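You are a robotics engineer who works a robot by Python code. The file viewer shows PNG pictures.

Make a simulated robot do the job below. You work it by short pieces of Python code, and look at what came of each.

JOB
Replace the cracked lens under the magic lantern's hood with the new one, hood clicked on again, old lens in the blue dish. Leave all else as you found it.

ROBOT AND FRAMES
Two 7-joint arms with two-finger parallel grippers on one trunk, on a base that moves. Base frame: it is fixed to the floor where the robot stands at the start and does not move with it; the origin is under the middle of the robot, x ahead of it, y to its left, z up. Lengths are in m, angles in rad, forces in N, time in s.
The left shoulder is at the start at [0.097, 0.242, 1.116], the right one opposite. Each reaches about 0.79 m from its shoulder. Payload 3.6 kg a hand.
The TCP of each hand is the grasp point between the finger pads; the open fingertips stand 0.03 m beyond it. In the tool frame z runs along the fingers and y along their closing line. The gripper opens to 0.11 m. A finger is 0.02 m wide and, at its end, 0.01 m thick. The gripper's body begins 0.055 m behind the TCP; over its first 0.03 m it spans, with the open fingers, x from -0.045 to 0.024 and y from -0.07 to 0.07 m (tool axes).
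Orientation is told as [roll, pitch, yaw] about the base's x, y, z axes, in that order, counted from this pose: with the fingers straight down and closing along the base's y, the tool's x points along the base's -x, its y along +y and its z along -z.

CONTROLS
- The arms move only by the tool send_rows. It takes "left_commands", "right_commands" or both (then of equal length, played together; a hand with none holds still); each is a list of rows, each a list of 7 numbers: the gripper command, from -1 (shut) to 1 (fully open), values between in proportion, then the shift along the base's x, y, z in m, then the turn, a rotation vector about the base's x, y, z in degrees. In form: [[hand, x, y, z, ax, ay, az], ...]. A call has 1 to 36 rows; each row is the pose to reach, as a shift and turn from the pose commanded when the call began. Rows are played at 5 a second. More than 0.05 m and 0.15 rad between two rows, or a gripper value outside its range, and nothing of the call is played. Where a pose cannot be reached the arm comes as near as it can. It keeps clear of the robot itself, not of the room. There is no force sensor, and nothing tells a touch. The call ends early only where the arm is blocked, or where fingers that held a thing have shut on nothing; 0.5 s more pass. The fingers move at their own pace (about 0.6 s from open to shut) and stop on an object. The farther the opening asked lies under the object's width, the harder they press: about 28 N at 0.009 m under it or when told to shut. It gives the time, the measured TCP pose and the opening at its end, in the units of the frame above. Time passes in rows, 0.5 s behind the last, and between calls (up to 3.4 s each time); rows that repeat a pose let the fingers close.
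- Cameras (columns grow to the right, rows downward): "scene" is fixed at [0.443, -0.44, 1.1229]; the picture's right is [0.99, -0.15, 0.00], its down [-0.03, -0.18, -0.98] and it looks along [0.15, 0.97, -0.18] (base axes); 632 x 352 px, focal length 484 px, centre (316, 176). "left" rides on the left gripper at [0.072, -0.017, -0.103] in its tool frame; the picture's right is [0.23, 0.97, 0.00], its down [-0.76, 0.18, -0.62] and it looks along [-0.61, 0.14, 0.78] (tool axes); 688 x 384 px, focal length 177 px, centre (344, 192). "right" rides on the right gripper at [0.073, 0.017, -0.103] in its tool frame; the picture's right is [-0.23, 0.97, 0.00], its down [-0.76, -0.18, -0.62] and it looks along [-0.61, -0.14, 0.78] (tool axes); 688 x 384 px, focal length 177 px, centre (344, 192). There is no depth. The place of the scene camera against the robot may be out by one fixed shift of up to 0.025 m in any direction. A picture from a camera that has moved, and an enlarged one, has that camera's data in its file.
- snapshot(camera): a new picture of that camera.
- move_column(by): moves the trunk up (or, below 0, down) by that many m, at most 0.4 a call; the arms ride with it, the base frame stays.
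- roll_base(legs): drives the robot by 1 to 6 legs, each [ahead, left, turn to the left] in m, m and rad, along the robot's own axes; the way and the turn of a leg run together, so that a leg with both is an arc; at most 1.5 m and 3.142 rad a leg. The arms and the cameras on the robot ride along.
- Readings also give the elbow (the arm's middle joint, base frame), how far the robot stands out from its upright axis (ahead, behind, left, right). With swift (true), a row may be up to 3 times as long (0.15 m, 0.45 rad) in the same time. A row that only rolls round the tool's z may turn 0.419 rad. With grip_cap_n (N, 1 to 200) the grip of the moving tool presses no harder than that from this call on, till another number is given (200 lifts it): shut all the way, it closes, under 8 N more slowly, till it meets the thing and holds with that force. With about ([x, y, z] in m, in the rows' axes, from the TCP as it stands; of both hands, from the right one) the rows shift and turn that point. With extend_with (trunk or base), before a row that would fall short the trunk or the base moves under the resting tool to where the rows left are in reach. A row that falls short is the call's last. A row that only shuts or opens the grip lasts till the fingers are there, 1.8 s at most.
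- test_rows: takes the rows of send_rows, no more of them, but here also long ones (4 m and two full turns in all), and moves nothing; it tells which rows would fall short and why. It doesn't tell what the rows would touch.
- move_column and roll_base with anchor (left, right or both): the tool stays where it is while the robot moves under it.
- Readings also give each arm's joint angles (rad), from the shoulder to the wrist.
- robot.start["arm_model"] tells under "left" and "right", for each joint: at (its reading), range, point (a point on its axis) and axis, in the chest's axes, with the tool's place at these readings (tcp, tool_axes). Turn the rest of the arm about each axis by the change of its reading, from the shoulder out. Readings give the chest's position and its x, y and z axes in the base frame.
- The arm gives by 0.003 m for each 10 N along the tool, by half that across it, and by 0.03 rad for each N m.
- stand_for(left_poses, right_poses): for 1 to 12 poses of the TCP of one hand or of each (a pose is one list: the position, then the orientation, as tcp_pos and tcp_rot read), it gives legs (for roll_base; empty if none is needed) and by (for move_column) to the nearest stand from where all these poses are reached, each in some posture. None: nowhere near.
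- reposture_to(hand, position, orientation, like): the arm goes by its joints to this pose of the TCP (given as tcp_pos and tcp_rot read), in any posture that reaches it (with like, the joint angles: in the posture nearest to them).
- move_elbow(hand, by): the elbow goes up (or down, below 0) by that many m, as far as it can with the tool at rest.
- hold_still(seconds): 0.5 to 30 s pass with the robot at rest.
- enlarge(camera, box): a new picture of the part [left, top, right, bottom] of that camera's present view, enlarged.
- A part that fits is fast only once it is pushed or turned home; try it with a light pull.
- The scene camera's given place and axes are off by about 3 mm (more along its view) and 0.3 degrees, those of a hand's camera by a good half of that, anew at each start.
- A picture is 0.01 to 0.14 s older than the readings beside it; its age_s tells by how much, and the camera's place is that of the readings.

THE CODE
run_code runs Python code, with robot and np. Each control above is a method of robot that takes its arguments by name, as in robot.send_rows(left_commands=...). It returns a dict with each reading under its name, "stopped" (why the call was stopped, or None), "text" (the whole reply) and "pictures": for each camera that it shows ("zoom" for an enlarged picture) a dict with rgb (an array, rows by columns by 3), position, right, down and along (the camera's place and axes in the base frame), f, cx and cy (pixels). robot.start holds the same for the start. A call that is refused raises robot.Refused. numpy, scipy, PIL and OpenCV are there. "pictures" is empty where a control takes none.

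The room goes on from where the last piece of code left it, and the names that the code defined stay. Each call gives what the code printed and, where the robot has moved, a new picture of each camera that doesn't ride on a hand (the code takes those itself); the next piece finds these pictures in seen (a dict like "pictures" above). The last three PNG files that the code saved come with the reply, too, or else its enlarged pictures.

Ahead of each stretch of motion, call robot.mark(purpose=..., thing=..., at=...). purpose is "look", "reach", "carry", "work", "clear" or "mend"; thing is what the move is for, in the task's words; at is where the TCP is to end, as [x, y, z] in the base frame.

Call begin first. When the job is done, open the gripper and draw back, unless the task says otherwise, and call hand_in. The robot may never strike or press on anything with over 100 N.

Request:
begin()

```text
The code runs in /workdir/runs/start0.
clock: 0.0
left_tcp_pos: [0.3946, 0.4156, 1.0504]
left_tcp_rot: [0.001, -0.002, 0.003]
left_gripper_width: 0.1098
left_joint angles: [1.578, 1.424, -0.913, 2.033, 2.848, -2.634, 1.731]
left_elbow: [0.1687, 0.5458, 1.1176]
right_tcp_pos: [0.3488, 0.0217, 0.985]
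right_tcp_rot: [0.0, 0.0, -0.001]
right_gripper_width: 0.1101
right_joint angles: [2.155, 0.154, -1.686, 2.023, 2.367, -1.634, 2.306]
right_elbow: [0.3894, -0.2611, 1.2257]
trunk travel left (down, up): [-0.233, 0.53]
robot x, y, heading: [0.0004, 0.0, 0.004]
stands out: [0.459, 0.27, 0.615, 0.323]
chest position: [0.0772, 0.0004, 1.1199]
chest axes: [[0.9768, 0.0, -0.2143], [0.0, 1.0, -0.0002], [0.2143, 0.0002, 0.9768]]
at 0 s; pictures: scene
```

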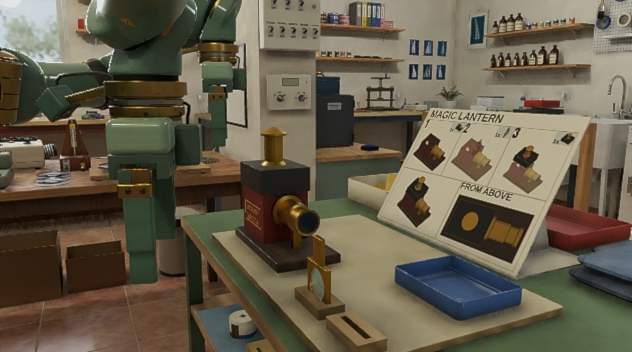

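```python
from PIL import Image
import json
print(robot.start.keys())
print(robot.start['text'])
def save(p,name): Image.fromarray(p['rgb']).save(name)
r=robot.enlarge(camera='scene',box=[370,100,590,285]); save(r['pictures']['zoom'],'a.png'); print(r['pictures']['zoom']['rgb'].shape)
r=robot.enlarge(camera='scene',box=[210,115,400,352]); save(r['pictures']['zoom'],'b.png')
r=robot.snapshot(camera='right'); print(r['pictures'].keys()); save(r['pictures']['right'],'c.png')
print({k:v for k,v in r['pictures']['right'].items() if k!='rgb'})
```

```text
dict_keys(['stopped', 'text', 'clock', 'left_tcp_pos', 'left_tcp_rot', 'left_gripper_width', 'left_joint angles', 'left_elbow', 'right_tcp_pos', 'right_tcp_rot', 'right_gripper_width', 'right_joint angles', 'right_elbow', 'trunk travel left (down, up)', 'robot x, y, heading', 'stands out', 'chest position', 'chest axes', 'pictures', 'arm_model'])
clock: 0.0
left_tcp_pos: [0.3946, 0.4156, 1.0504]
left_tcp_rot: [0.001, -0.002, 0.003]
left_gripper_width: 0.1098
left_joint angles: [1.578, 1.424, -0.913, 2.033, 2.848, -2.634, 1.731]
left_elbow: [0.1687, 0.5458, 1.1176]
right_tcp_pos: [0.3488, 0.0217, 0.985]
right_tcp_rot: [0.0, 0.0, -0.001]
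right_gripper_width: 0.1101
right_joint angles: [2.155, 0.154, -1.686, 2.023, 2.367, -1.634, 2.306]
right_elbow: [0.3894, -0.2611, 1.2257]
trunk travel left (down, up): [-0.233, 0.53]
robot x, y, heading: [0.0004, 0.0, 0.004]
stands out: [0.459, 0.27, 0.615, 0.323]
chest position: [0.0772, 0.0004, 1.1199]
chest axes: [[0.9768, 0.0, -0.2143], [0.0, 1.0, -0.0002], [0.2143, 0.0002, 0.9768]]
(352, 632, 3)
dict_keys(['right'])
{'position': array([0.2749, 0.0373, 1.0867]), 'right': array([2.259e-01, 9.742e-01, 3.000e-04]), 'down': array([ 0.7611, -0.1766,  0.6242]), 'along': array([ 0.6081, -0.1408, -0.7812]), 'f': 176.7, 'cx': 344.0, 'cy': 192.0, 'age_s': 0.108}
at 0 s; pictures: a.png, b.png, c.png
```

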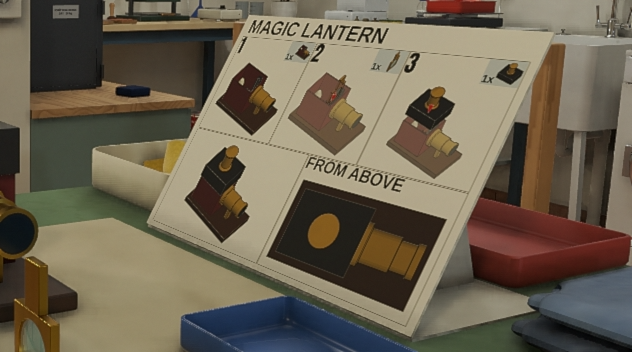

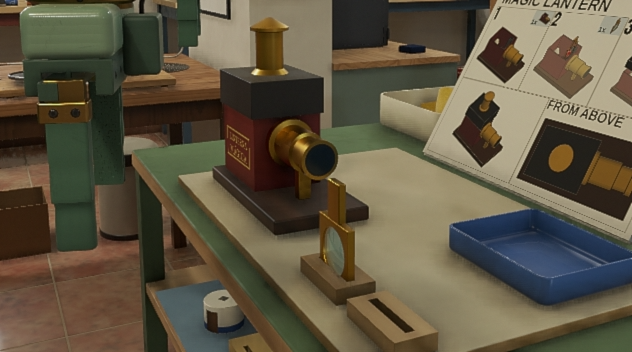

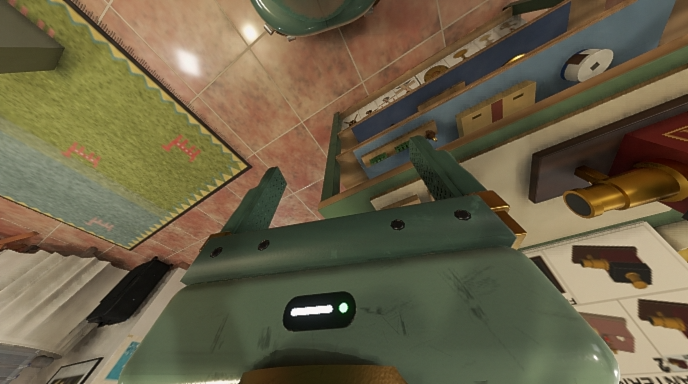

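```python
def zoom(cam,box,name=None,scale=1):
    r=robot.enlarge(camera=cam,box=box); p=r['pictures']['zoom']
    if name:
        im=Image.fromarray(p['rgb'])
        if scale!=1: im=im.resize((im.width*scale,im.height*scale),Image.LANCZOS)
        im.save(name)
    return p
def info(p): print({k:v for k,v in p.items() if k!='rgb'}, p['rgb'].shape)
info(robot.start['pictures']['scene'])
p=zoom('scene',[405,118,510,185],'a.png',2); info(p)
p=zoom('scene',[485,125,590,195],'b.png',2); info(p)
r=robot.snapshot(camera='left'); save(r['pictures']['left'],'c.png'); L0=r['pictures']['left']; info(L0)
R0=robot.snapshot(camera='right')['pictures']['right']
```

```text
{'position': array([ 0.443 , -0.44  ,  1.1229]), 'right': array([ 0.9884, -0.1519,  0.    ]), 'down': array([-0.0274, -0.1783, -0.9836]), 'along': array([ 0.1494,  0.9722, -0.1804]), 'f': 483.6, 'cx': 316.0, 'cy': 176.0, 'age_s': 0.115} (352, 632, 3)
{'position': array([ 0.443 , -0.44  ,  1.1229]), 'right': array([ 0.9884, -0.1519,  0.    ]), 'down': array([-0.0274, -0.1783, -0.9836]), 'along': array([ 0.1494,  0.9722, -0.1804]), 'f': 2540.5, 'cx': -427.4, 'cy': 304.7, 'age_s': 0.115} (352, 632, 3)
{'position': array([ 0.443 , -0.44  ,  1.1229]), 'right': array([ 0.9884, -0.1519,  0.    ]), 'down': array([-0.0274, -0.1783, -0.9836]), 'along': array([ 0.1494,  0.9722, -0.1804]), 'f': 2431.6, 'cx': -797.8, 'cy': 256.5, 'age_s': 0.115} (352, 632, 3)
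{'position': array([0.3219, 0.3978, 1.1551]), 'right': array([-0.2286,  0.9735,  0.001 ]), 'down': array([0.7621, 0.1783, 0.6224]), 'along': array([ 0.6058,  0.143 , -0.7826]), 'f': 176.7, 'cx': 344.0, 'cy': 192.0, 'age_s': 0.104} (384, 688, 3)
at 0 s; pictures: a.png, b.png, c.png
```

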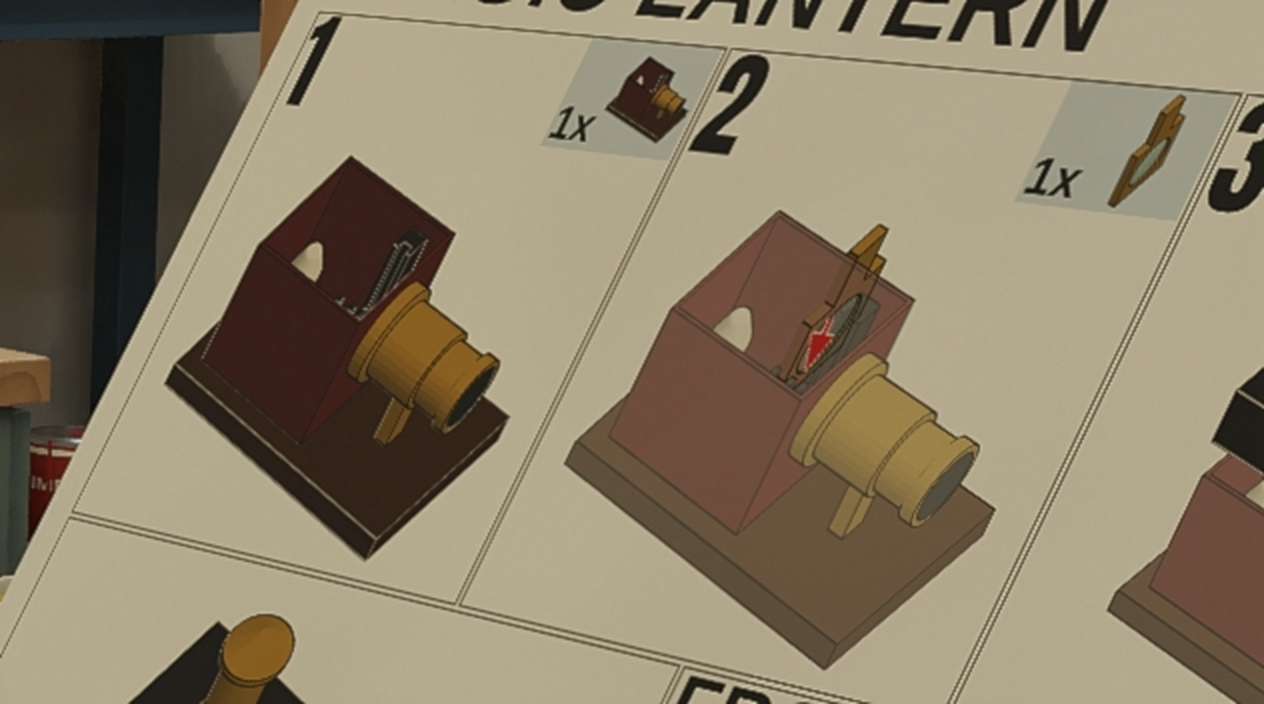

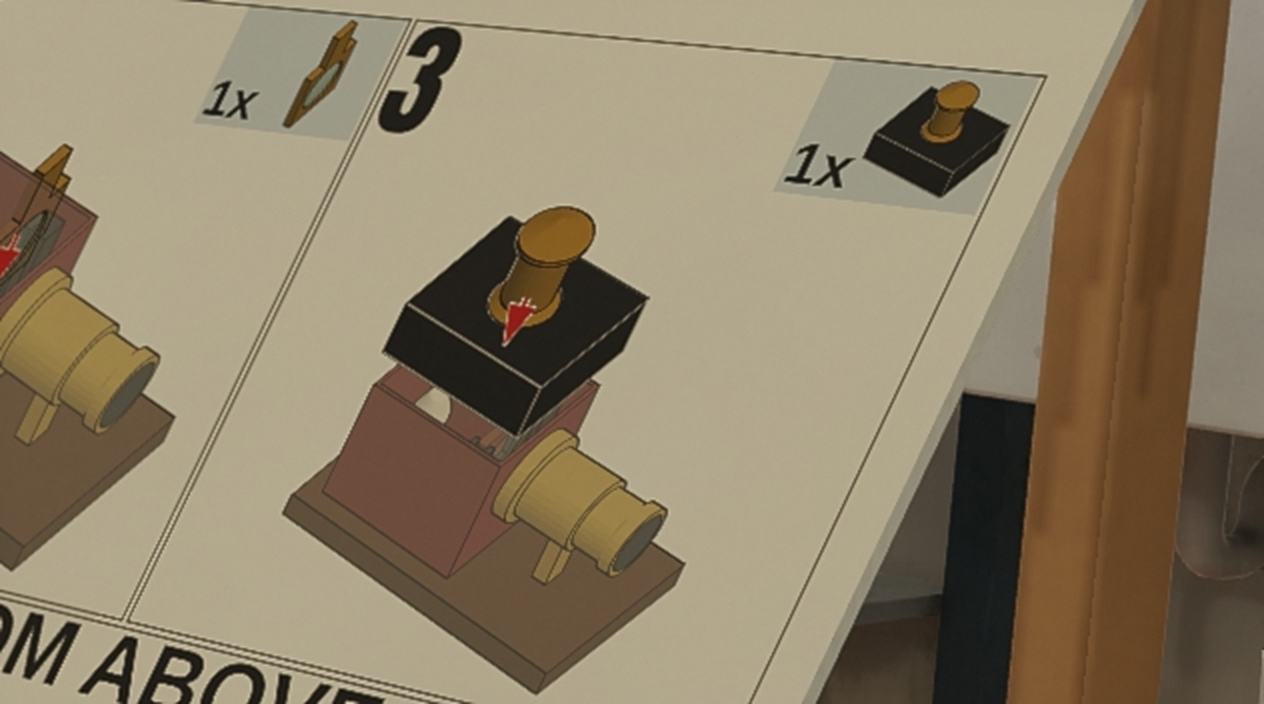

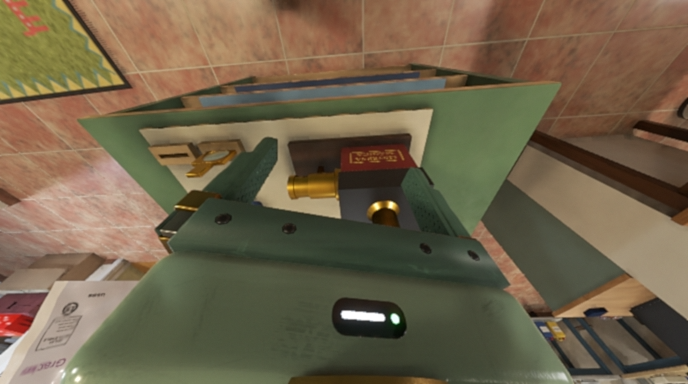

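```python
Z1=zoom('scene',[215,120,355,200],'a.png',2); info(Z1)
Z2=zoom('scene',[215,195,355,275],'b.png',2); info(Z2)
Z3=zoom('scene',[240,230,440,352],'c.png',2); info(Z3)
print(robot.start['arm_model'])
```

```text
{'position': array([ 0.443 , -0.44  ,  1.1229]), 'right': array([ 0.9884, -0.1519,  0.    ]), 'down': array([-0.0274, -0.1783, -0.9836]), 'along': array([ 0.1494,  0.9722, -0.1804]), 'f': 2127.6, 'cx': 452.4, 'cy': 246.4, 'age_s': 0.115} (352, 632, 3)
{'position': array([ 0.443 , -0.44  ,  1.1229]), 'right': array([ 0.9884, -0.1519,  0.    ]), 'down': array([-0.0274, -0.1783, -0.9836]), 'along': array([ 0.1494,  0.9722, -0.1804]), 'f': 2127.6, 'cx': 452.4, 'cy': -83.6, 'age_s': 0.115} (352, 632, 3)
{'position': array([ 0.443 , -0.44  ,  1.1229]), 'right': array([ 0.9884, -0.1519,  0.    ]), 'down': array([-0.0274, -0.1783, -0.9836]), 'along': array([ 0.1494,  0.9722, -0.1804]), 'f': 1395.2, 'cx': 246.8, 'cy': -155.8, 'age_s': 0.115} (352, 632, 3)
{'left': {'at': [1.57865, 1.42401, -0.91246, 2.03261, 2.84785, -2.63388, 1.73102], 'range': [[-1.15192, 2.96706], [-0.40143, 2.56563], [-2.56563, 2.56563], [0.03491, 2.51327], [-2.86234, 2.86234], [-2.86234, 2.86234], [-3.00197, 3.00197]], 'point': [[0.0193, 0.1734, 0.0002], [0.0193, 0.2415, 0.0002], [0.033, 0.3341, 0.0004], [0.0876, 0.5467, 0.0187], [0.1597, 0.5209, 0.0777], [0.2832, 0.4143, 0.186], [0.295, 0.4143, 0.1323]], 'axis': [[0.0, -1.0, -0.0002], [-0.0083, -0.0002, 1.0], [-0.1462, -0.9893, -0.0014], [0.6118, -0.0893, -0.786], [-0.6308, 0.5445, -0.5529], [-0.9422, 0.1372, 0.3055], [-0.2141, -0.0002, 0.9768]], 'slides': [False, False, False, False, False, False, False], 'tcp': [0.3239, 0.4143, 0.0004], 'tool_axes': [[-0.9768, -0.0009, -0.2141], [-0.0009, 1.0, 0.0], [0.2141, 0.0002, -0.9768]]}, 'right': {'at':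 [2.15496, 0.15341, -1.68686, 2.02284, 2.36736, -1.63328, 2.30558], 'range': [[-1.15192, 2.96706], [-0.40143, 2.56563], [-2.56563, 2.56563], [0.03491, 2.51327], [-2.86234, 2.86234], [-2.86234, 2.86234], [-3.00197, 3.00197]], 'point': [[0.0194, -0.1739, 0.0001], [0.0194, -0.2419, 0.0001], [0.0965, -0.2563, 0.0512], [0.282, -0.261, 0.1699], [0.2887, -0.165, 0.1611], [0.2518, 0.021, 0.1122], [0.2636, 0.021, 0.0585]], 'axis': [[0.0, -1.0, -0.0002], [0.552, 0.0002, -0.8339], [0.8241, -0.153, 0.5454], [-0.5335, 0.1142, 0.8381], [-0.1886, 0.9498, -0.2495], [0.7352, 0.5807, -0.3498], [0.2154, 0.0004, -0.9765]], 'slides': [False, False, False, False, False, False, False], 'tcp': [0.2927, 0.0211, -0.0733], 'tool_axes': [[-0.9765, 0.0002, -0.2154], [0.0001, 1.0, 0.0004], [0.2154, 0.0004, -0.9765]]}}
at 0 s; pictures: a.png, b.png, c.png
```

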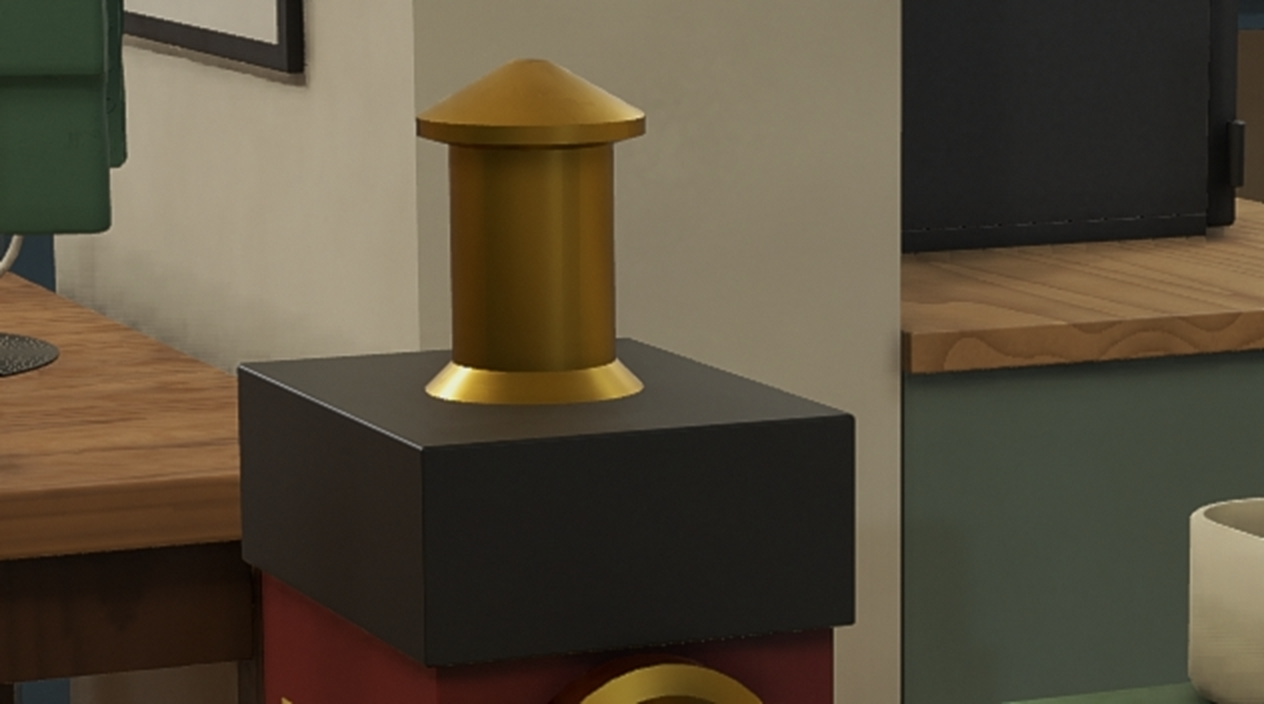

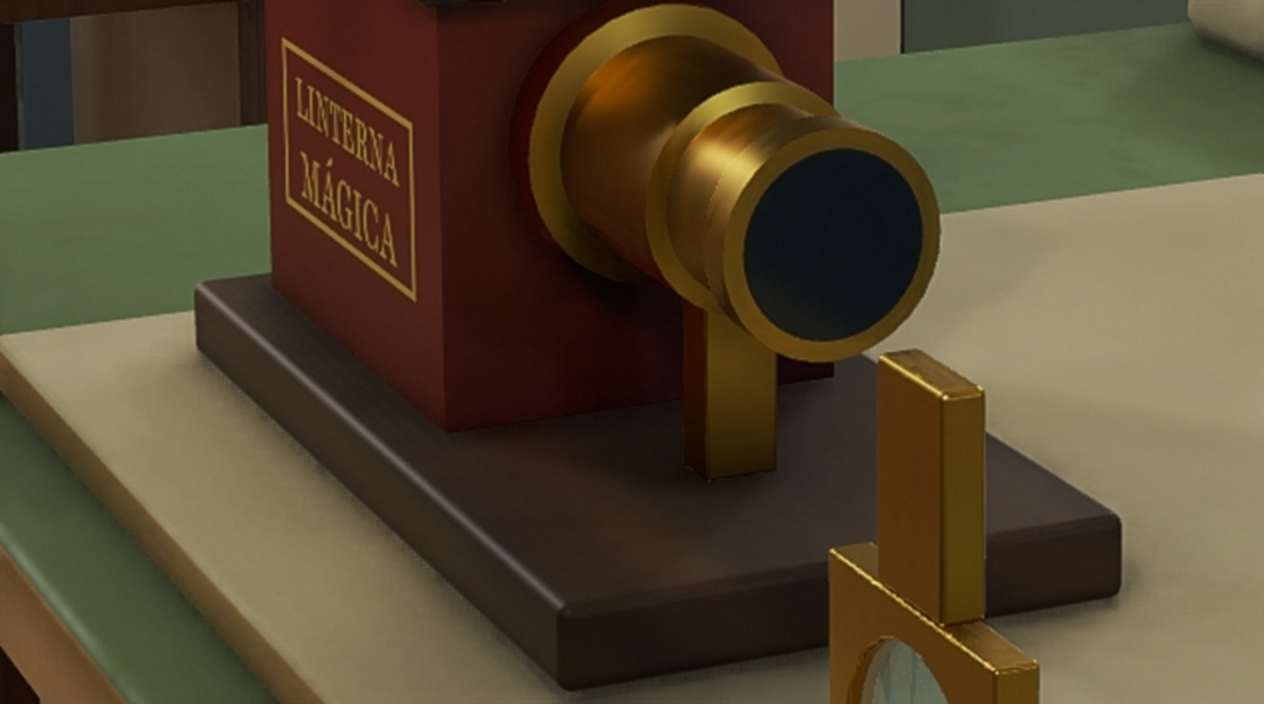

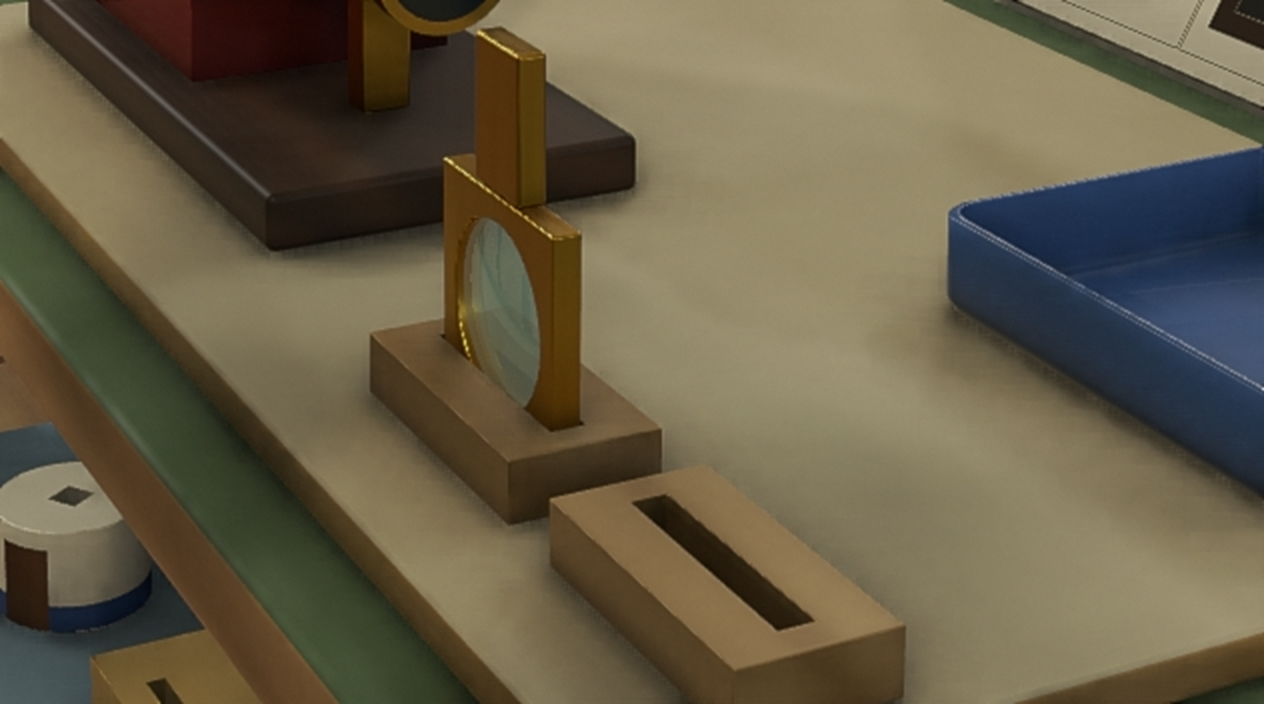

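```python
ZL1=zoom('left',[275,125,455,230],'a.png',2); info(ZL1)
ZL2=zoom('left',[135,120,255,190],'b.png',2); info(ZL2)
ZR1=zoom('right',[508,90,688,230],'c.png',2); info(ZR1)
```

```text
{'position': array([0.3219, 0.3978, 1.1551]), 'right': array([-0.2286,  0.9735,  0.001 ]), 'down': array([0.7621, 0.1783, 0.6224]), 'along': array([ 0.6058,  0.143 , -0.7826]), 'f': 646.4, 'cx': 267.2, 'cy': 245.0, 'age_s': 0.104} (384, 688, 3)
{'position': array([0.3219, 0.3978, 1.1551]), 'right': array([-0.2286,  0.9735,  0.001 ]), 'down': array([0.7621, 0.1783, 0.6224]), 'along': array([ 0.6058,  0.143 , -0.7826]), 'f': 969.5, 'cx': 1161.4, 'cy': 395.0, 'age_s': 0.104} (384, 688, 3)
{'position': array([0.2749, 0.0373, 1.0867]), 'right': array([2.259e-01, 9.742e-01, 3.000e-04]), 'down': array([ 0.7611, -0.1766,  0.6242]), 'along': array([ 0.6081, -0.1408, -0.7812]), 'f': 484.8, 'cx': -255.5, 'cy': 279.8, 'age_s': 0.108} (384, 688, 3)
at 0 s; pictures: a.png, b.png, c.png
```

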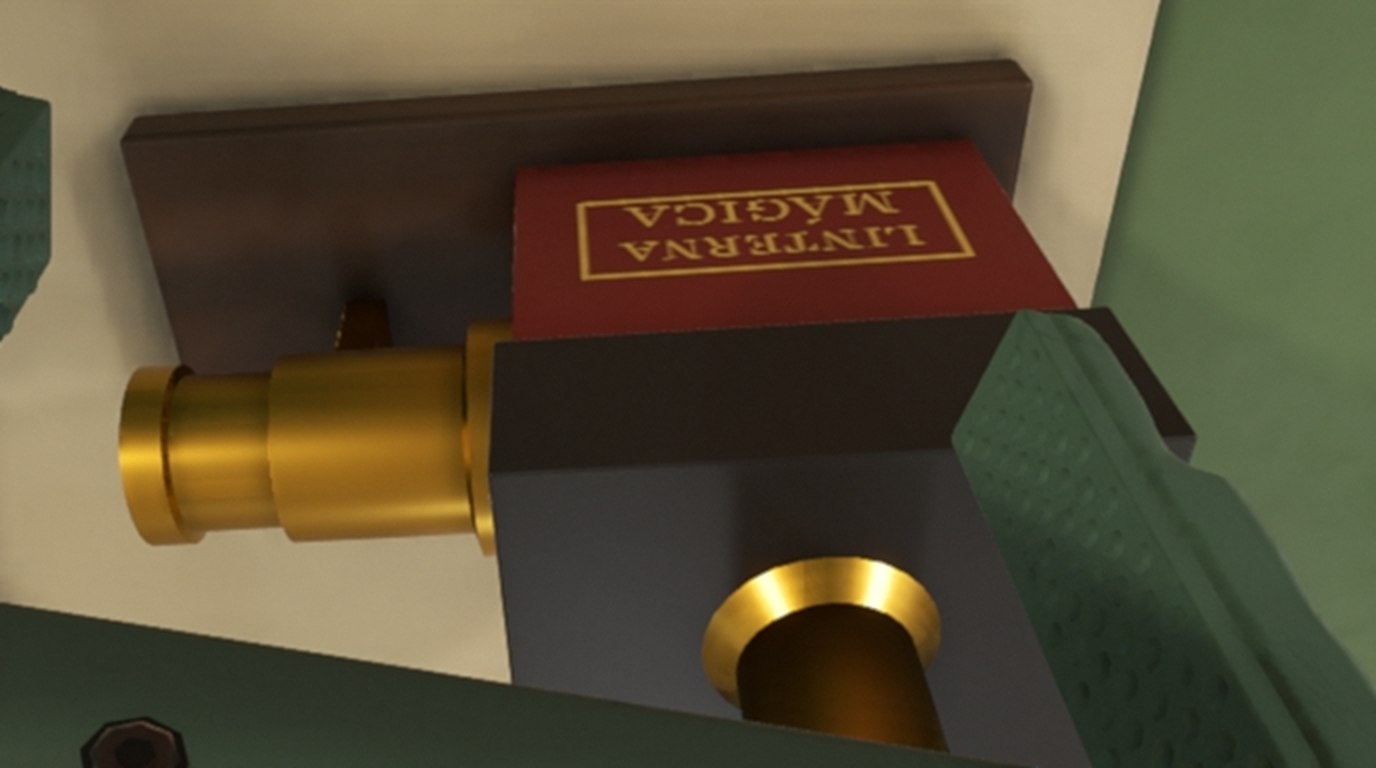

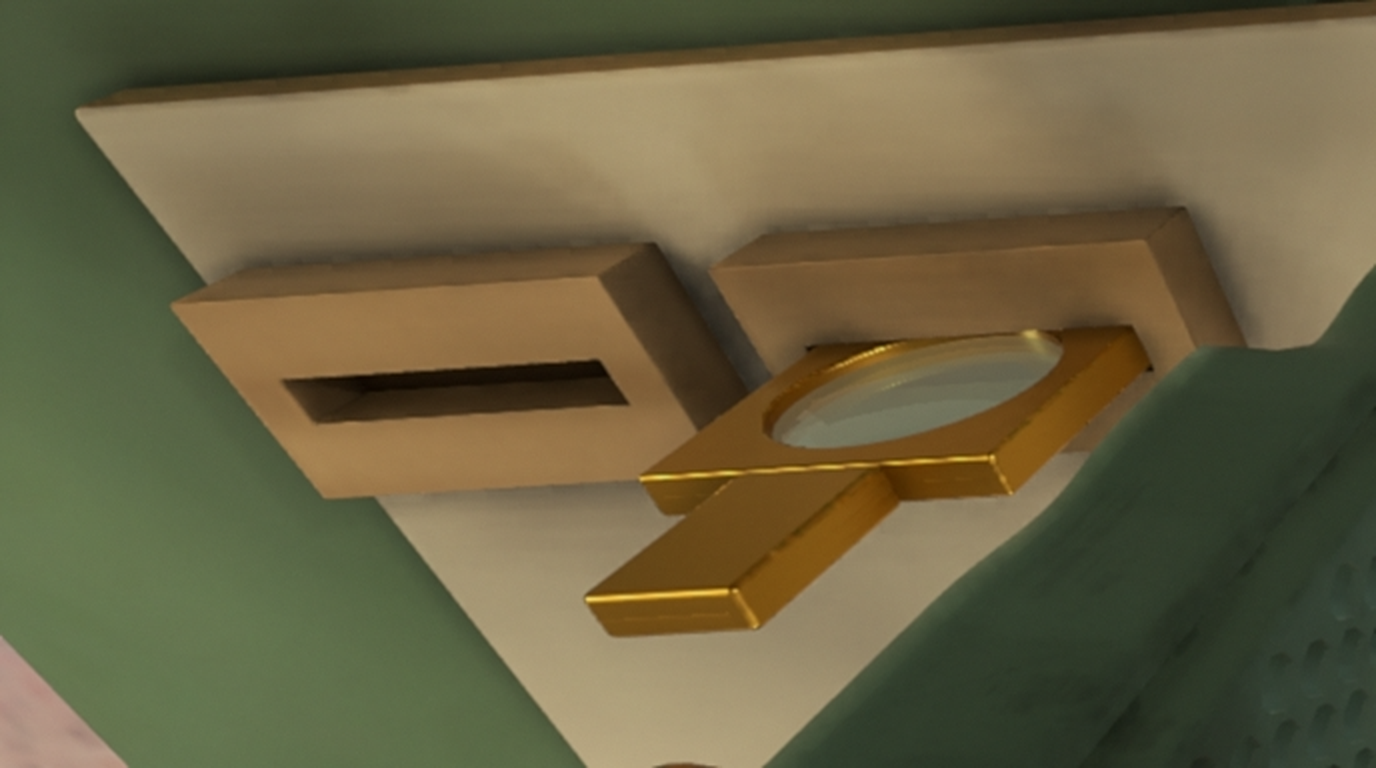

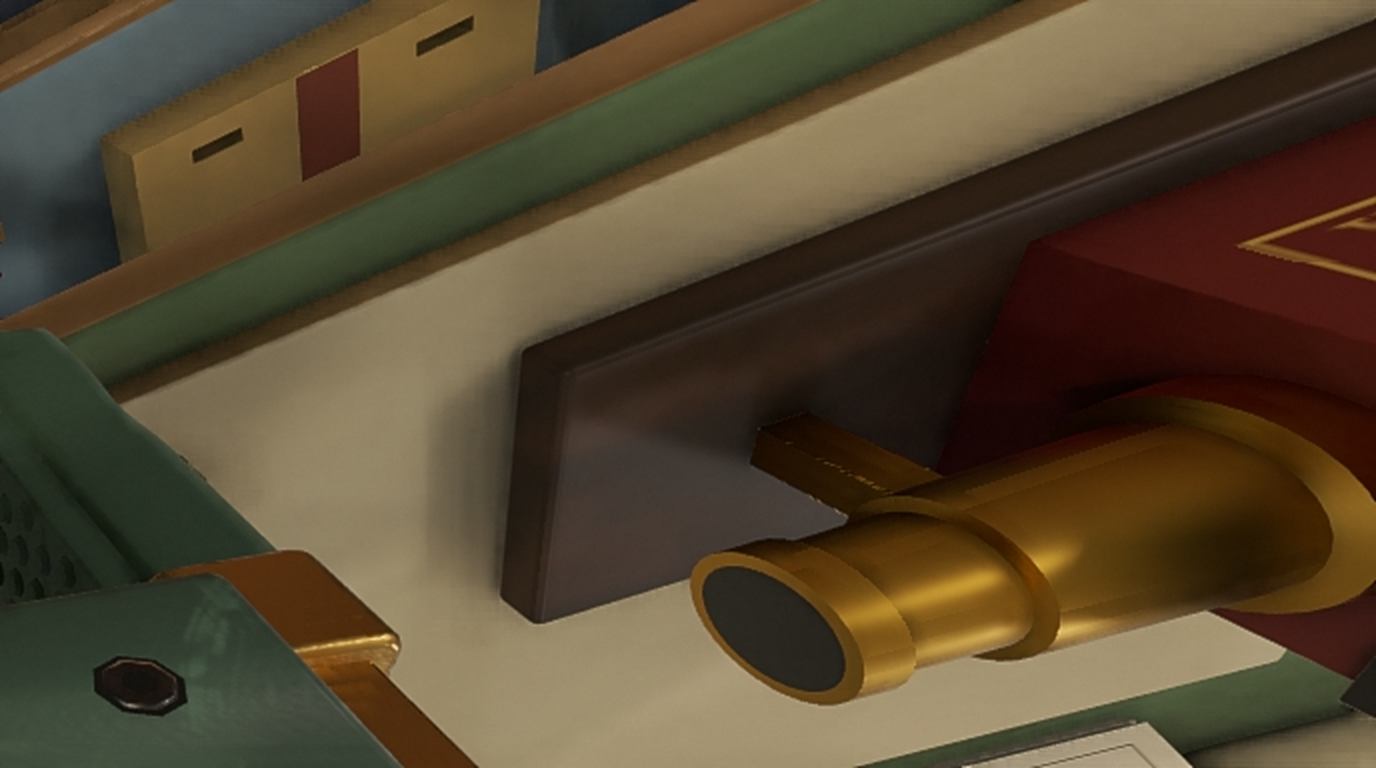

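```python
from scipy.optimize import least_squares
from scipy.spatial.transform import Rotation as Rot
np.set_printoptions(precision=4,suppress=True,linewidth=160)
def ray(p,uv,s=2):
    u,v=uv[0]/s,uv[1]/s
    d=p['along']+p['right']*(u-p['cx'])/p['f']+p['down']*(v-p['cy'])/p['f']
    return np.array(p['position']),d/np.linalg.norm(d)
def proj(p,X,s=2,dp=np.zeros(3),dr=np.zeros(3)):
    d=np.array(X)-p['position']-dp
    d=Rot.from_rotvec(dr).inv().apply(d)
    z=d@p['along']
    return np.stack([(d@p['right']/z*p['f']+p['cx'])*s,(d@p['down']/z*p['f']+p['cy'])*s],-1)
def tri(rays):
    A=np.zeros((3,3));b=np.zeros(3)
    for o,d in rays:
        M=np.eye(3)-np.outer(d,d);A+=M;b+=M@o
    X=np.linalg.solve(A,b)
    return X,[np.linalg.norm(np.cross(X-o,d)) for o,d in rays]
obs={
'A':[('s',Z2,(445,432)),('l',ZL1,(517,169)),('r',ZR1,(1031,242))],
'B':[('s',Z2,(565,690)),('l',ZL1,(135,118)),('r',ZR1,(523,349))],
'C':[('s',Z2,(415,299)),('l',ZL1,(579,204)),('r',ZR1,(1243,246))],
'D':[('s',Z1,(424,448)),('l',ZL1,(490,472))],
'E':[('s',Z1,(425,666)),('l',ZL1,(495,343)),('r',ZR1,(1341,703))],
'F':[('s',Z1,(238,367)),('l',ZL1,(1196,437))],
'G':[('s',Z2,(411,124)),('l',ZL1,(584,278))],
'H':[('s',Z2,(283,40)),('l',ZL1,(972,255))],
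'I':[('s',Z2,(288,202)),('l',ZL1,(934,183))],
'J':[('s',Z2,(880,357)),('l',ZL2,(735,591))],
'K':[('s',Z2,(944,396)),('l',ZL2,(586,600))],
'L':[('s',Z2,(917,349)),('l',ZL2,(757,628))],
'M':[('s',Z2,(985,390)),('l',ZL2,(610,636))],
'N':[('s',Z3,(370,333)),('l',ZL2,(1145,240))],
'O':[('s',Z3,(510,461)),('l',ZL2,(710,269))],
'P':[('s',Z3,(551,499)),('l',ZL2,(598,277))],
'Q':[('s',Z3,(734,669)),('l',ZL2,(172,304))],
'R':[('s',Z3,(905,625)),('l',ZL2,(324,497))],
'S':[('s',Z3,(445,158)),('l',ZL2,(993,457))],
'T':[('s',Z3,(553,239)),('l',ZL2,(641,479))],
}
X0={}
for k,o in obs.items():
    X,e=tri([ray(p,uv) for c,p,uv in o]);X0[k]=X;print(k,X,np.round(e,4))
keys=list(obs)
def res(x):
    cam={'s':x[0:6],'l':x[6:12],'r':x[12:18]}
    r=[]
    for i,k in enumerate(keys):
        X=x[18+3*i:21+3*i]
        for c,p,uv in obs[k]:
            r+=list((proj(p,X,2,cam[c][:3],cam[c][3:])-uv)/2.0)
    r+=list(x[0:3]/0.015)+list(x[3:6]/0.004)+list(x[6:9]/0.0015)+list(x[9:12]/0.003)+list(x[12:15]/0.0015)+list(x[15:18]/0.003)
    return np.array(r)
s=least_squares(res,np.concatenate([np.zeros(18)]+[X0[k] for k in keys]))
print(s.cost,s.x[:18].reshape(3,6))
P0={k:s.x[18+3*i:21+3*i] for i,k in enumerate(keys)}
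for k in keys: print(k,P0[k])
ZF=zoom('scene',[95,160,255,290],'a.png',2)
ZF2=zoom('scene',[170,85,270,160],'b.png',2)
```

```text
A [0.4708 0.4285 0.8291] [0.0094 0.0028 0.0067]
B [0.4881 0.3237 0.8118] [0.0094 0.0029 0.0066]
C [0.4657 0.4438 0.8539] [0.0095 0.0031 0.0065]
D [0.4709 0.4238 0.9706] [0.0067 0.0067]
E [0.4853 0.4073 0.9326] [0.0105 0.0274 0.0359]
F [0.4333 0.5457 0.9706] [0.006 0.006]
G [0.4672 0.4432 0.896 ] [0.0062 0.0062]
H [0.4412 0.527  0.8962] [0.006 0.006]
I [0.4414 0.5278 0.8577] [0.0058 0.0058]
J [0.5331 0.2043 0.9146] [0.0064 0.0064]
K [0.5398 0.1823 0.9147] [0.0064 0.0064]
L [0.5393 0.206  0.915 ] [0.0064 0.0064]
M [0.5464 0.1836 0.9147] [0.0066 0.0066]
N [0.5082 0.2278 0.8296] [0.0062 0.0062]
O [0.5321 0.1511 0.8292] [0.0065 0.0065]
P [0.5383 0.1312 0.8292] [0.0064 0.0064]
Q [0.5617 0.0544 0.8291] [0.0065 0.0065]
R [0.6001 0.0648 0.8291] [0.0065 0.0065]
S [0.5272 0.2225 0.8767] [0.0064 0.0064]
T [0.5449 0.1651 0.8765] [0.0063 0.0063]
4099.427860930267 [[ 0.0246 -0.0591 -0.0006 -0.0178  0.0786 -0.0104]
 [ 0.0067 -0.0086  0.0201  0.0348  0.0195 -0.0002]
 [-0.007   0.0092 -0.0201 -0.0562 -0.0618  0.0173]]
A [0.4868 0.4423 0.7881]
B [0.5037 0.3251 0.7747]
C [0.4817 0.4607 0.8136]
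D [0.4995 0.4283 0.9433]
E [0.5062 0.4163 0.8991]
F [0.4601 0.586  0.939 ]
G [0.4898 0.4536 0.8605]
H [0.4623 0.5579 0.8575]
I [0.4595 0.5583 0.8152]
J [0.5573 0.1789 0.8859]
K [0.5641 0.1549 0.8862]
L [0.5642 0.1808 0.886 ]
M [0.5713 0.1564 0.8859]
N [0.5256 0.2094 0.7937]
O [0.55   0.1258 0.7937]
P [0.5563 0.1043 0.7937]
Q [0.5803 0.022  0.7933]
R [0.6223 0.0331 0.7911]
S [0.5491 0.2011 0.8444]
T [0.5669 0.1385 0.8445]
at 0 s; pictures: a.png, b.png
```

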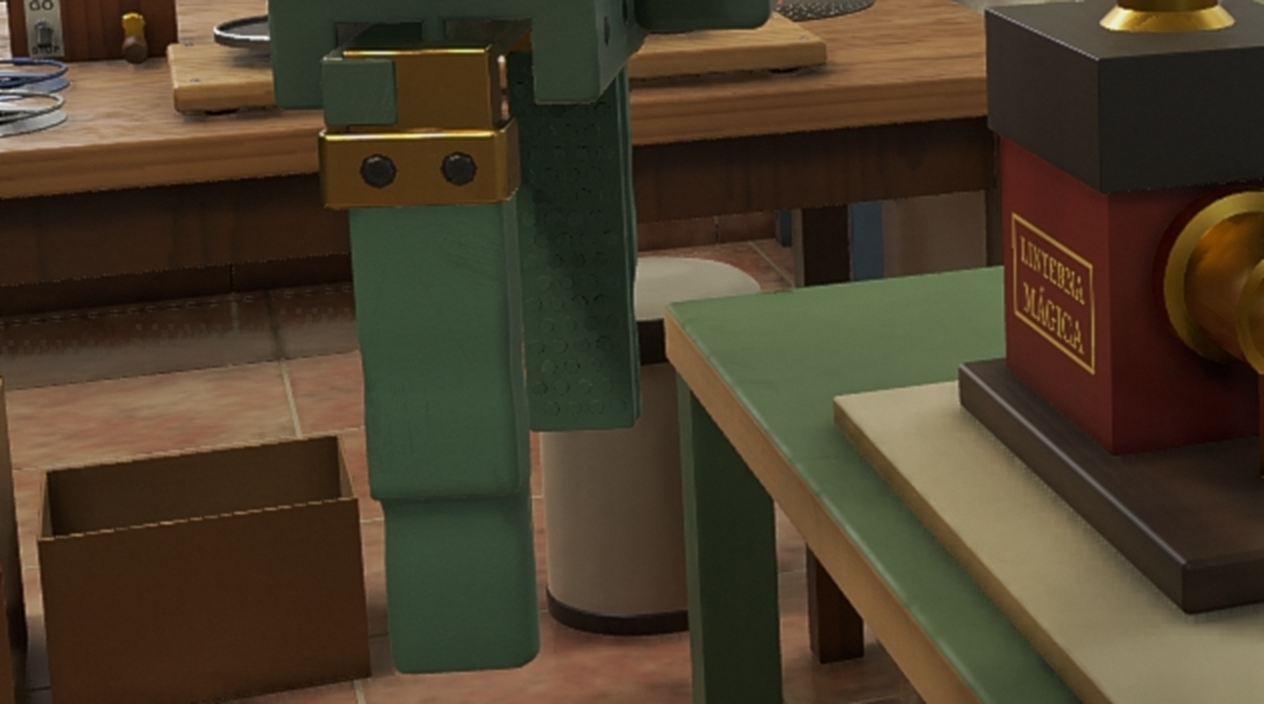

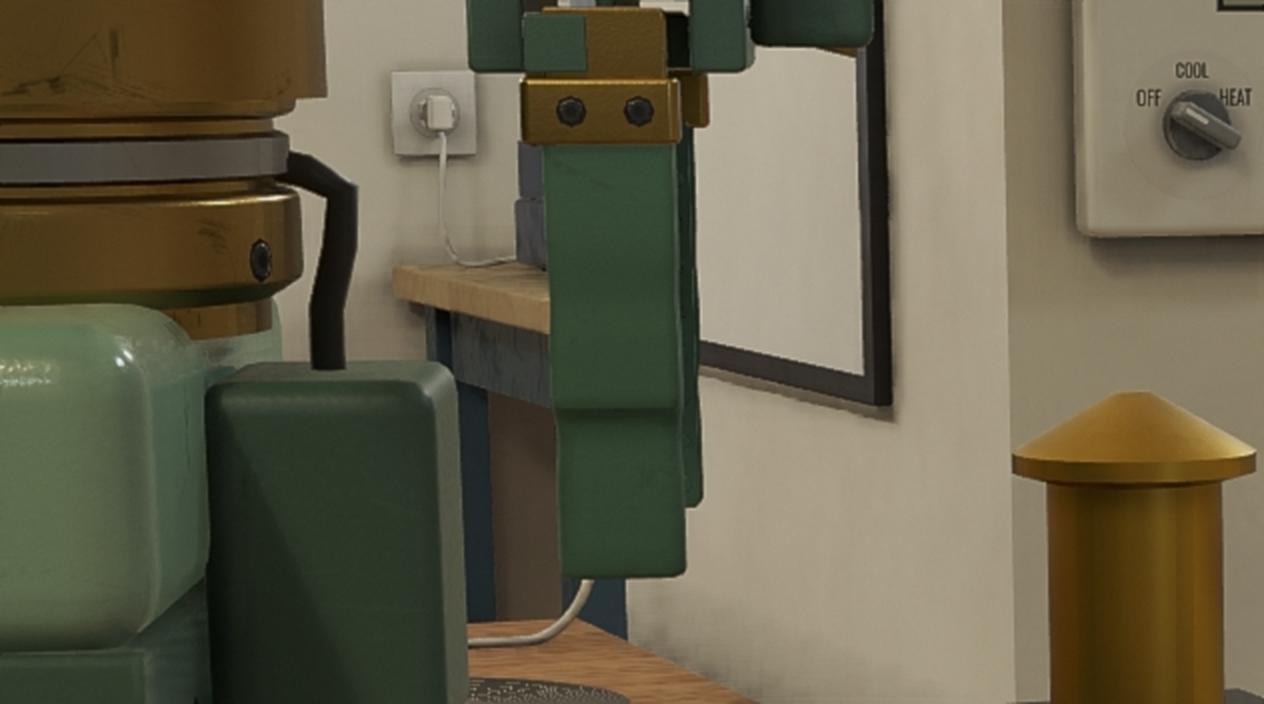

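```python
obs['E']=obs['E'][:2]
obs['E2']=[('s',Z1,(855,624)),('r',ZR1,(1341,703))]
known=[(ZF,(459,671),[0.3488,-0.0433,0.955]),(ZF,(633,429),[0.3588,0.0767,0.955]),(ZF2,(621,578),[0.3946,0.3506,1.0204]),(ZF2,(701,506),[0.4046,0.4706,1.0204])]
keys=list(obs)
for k,o in obs.items(): X0[k]=tri([ray(p,uv) for c,p,uv in o])[0]
def res(x,useknown=True):
    cam={'s':x[0:6],'l':x[6:12],'r':x[12:18]}
    r=[]
    for i,k in enumerate(keys):
        X=x[18+3*i:21+3*i]
        for c,p,uv in obs[k]:
            r+=list((proj(p,X,2,cam[c][:3],cam[c][3:])-uv)/2.0)
    if useknown:
        for p,uv,X in known: r+=list((proj(p,X,2,x[:3],x[3:6])-uv)/7.0)
    r+=list(x[0:3]/0.015)+list(x[3:6]/0.004)+list(x[6:9]/0.0015)+list(x[9:12]/0.003)+list(x[12:15]/0.0015)+list(x[15:18]/0.003)
    return np.array(r)
for uk in (False,True):
    s=least_squares(res,np.concatenate([np.zeros(18)]+[X0[k] for k in keys]),args=(uk,))
    print(s.cost,'\n',s.x[:18].reshape(3,6))
print(np.round(s.fun,1))
P0={k:s.x[18+3*i:21+3*i] for i,k in enumerate(keys)}
for k in keys: print(k,P0[k])
CAL={'s':s.x[0:6].copy(),'l':s.x[6:12].copy(),'r':s.x[12:18].copy()}
```

```text
3.5168728372509968 
 [[-0.0111 -0.0027 -0.009  -0.0007  0.0003 -0.0015]
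 [-0.0007  0.0002 -0.0005  0.0003  0.0011  0.0009]
 [ 0.0008 -0.0002  0.0006  0.0007 -0.0012 -0.001 ]]
4.995023718473442 
 [[-0.0107  0.0032 -0.0083 -0.0006  0.0002  0.0004]
 [-0.0009 -0.0003 -0.0003 -0.0011  0.001   0.0018]
 [ 0.0009  0.0008  0.0012  0.0022 -0.0016 -0.0002]]
[ 0.1  0.1  0.1 -0.3  0.1  0.3 -0.   0.   0.2 -0.3  0.   0.5  0.1  0.3 -0.2  0.1  0.2 -0.  -0.7  0.6 -0.1  0.8  0.4 -0.3  0.1 -0.5  0.3 -0.2  0.  -0.3 -0.2
  0.1 -0.   0.3 -0.1  0.  -0.   0.1  0.1 -0.   0.  -0.1  0.3 -0.2  0.  -0.3  0.2 -0.2  0.  -0.2  0.1 -0.   0.  -0.1 -0.3  0.3 -0.   0.4 -0.1  0.  -0.   0.1
 -0.3  0.2 -0.   0.3 -0.2  0.1 -0.   0.2 -0.1  0.1 -0.   0.1 -0.1  0.1 -0.   0.1  0.1 -0.   0.  -0.   0.4 -0.3  0.  -0.3  0.1 -0.4 -0.1 -0.4  0.5 -0.1  0.1
 -0.3 -0.3  0.1 -0.5 -0.2 -0.7  0.2 -0.6 -0.1  0.   0.1 -0.6 -0.2 -0.2 -0.4  0.3  0.6  0.6  0.5  0.8  0.7 -0.5 -0.1]
A [0.4667 0.4272 0.8281]
B [0.484  0.3228 0.8109]
C [0.4615 0.4423 0.8528]
D [0.4646 0.423  0.9664]
E [0.4643 0.4229 0.9213]
F [0.4274 0.5456 0.9657]
G [0.4613 0.4424 0.8913]
H [0.4354 0.527  0.8908]
I [0.4356 0.5279 0.8521]
J [0.5266 0.2042 0.9111]
K [0.5333 0.1823 0.9113]
L [0.5328 0.2059 0.9115]
M [0.5398 0.1838 0.9113]
N [0.5022 0.2264 0.8259]
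O [0.5258 0.1501 0.8259]
P [0.532  0.1303 0.826 ]
Q [0.5552 0.0541 0.8262]
R [0.5933 0.0652 0.8262]
S [0.521  0.2218 0.8731]
T [0.5385 0.1648 0.8731]
E2 [0.5578 0.4528 0.9207]
at 0 s; pictures: none, as the robot has not moved
```

```python
def fix(p,c):
    q=dict(p);R=Rot.from_rotvec(CAL[c][3:])
    q['position']=p['position']+CAL[c][:3]
    for k in('right','down','along'): q[k]=R.apply(p[k])
    return q
def onz(p,uv,z,s=2):
    o,d=ray(p,uv,s);return o+d*(z-o[2])/d[2]
def onplane(p,uv,X,n,s=2):
    o,d=ray(p,uv,s);return o+d*((np.array(X)-o)@n)/(d@n)
z1=fix(Z1,'s')
c=[onz(z1,uv,0.966) for uv in [(424,448),(238,367),(631,338),(855,415)]]
print(np.array(c),np.mean(c,0))
print('chimney foot',onz(z1,(535,388),0.966))
S0=fix(robot.start['pictures']['scene'],'s');l0=fix(L0,'l')
print('table corners',onz(l0,(80,120),0.80,1),onz(l0,(560,83),0.80,1),onz(S0,(181,216),0.80,1))
print('board',onz(l0,(140,130),0.81,1),onz(l0,(433,110),0.81,1),onz(S0,(212,233),0.81,1),onz(S0,(563,306),0.81,1),onz(S0,(358,214),0.81,1))
print('card foot',onz(S0,(378,220),0.802,1),onz(S0,(516,280),0.802,1))
ZD=zoom('scene',[380,240,540,330],'a.png',2)
ZC=zoom('scene',[445,128,495,182],'b.png',2)
ZN=zoom('scene',[270,230,370,325],'c.png',2)
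```

```text
[[0.465  0.4265 0.966 ]
 [0.4273 0.5428 0.966 ]
 [0.5207 0.5749 0.966 ]
 [0.558  0.4542 0.966 ]] [0.4928 0.4996 0.966 ]
chimney foot [0.4927 0.5016 0.966 ]
table corners [ 0.5395 -0.0762  0.8   ] [0.2763 0.7689 0.8   ] [0.2773 0.7622 0.8   ]
board [0.5287 0.0382 0.81  ] [0.3645 0.5743 0.81  ] [0.3637 0.5725 0.81  ] [0.8744 0.1423 0.81  ] [0.7067 0.6777 0.81  ]
card foot [0.7481 0.6456 0.802 ] [0.8718 0.2569 0.802 ]
at 0 s; pictures: a.png, b.png, c.png
```

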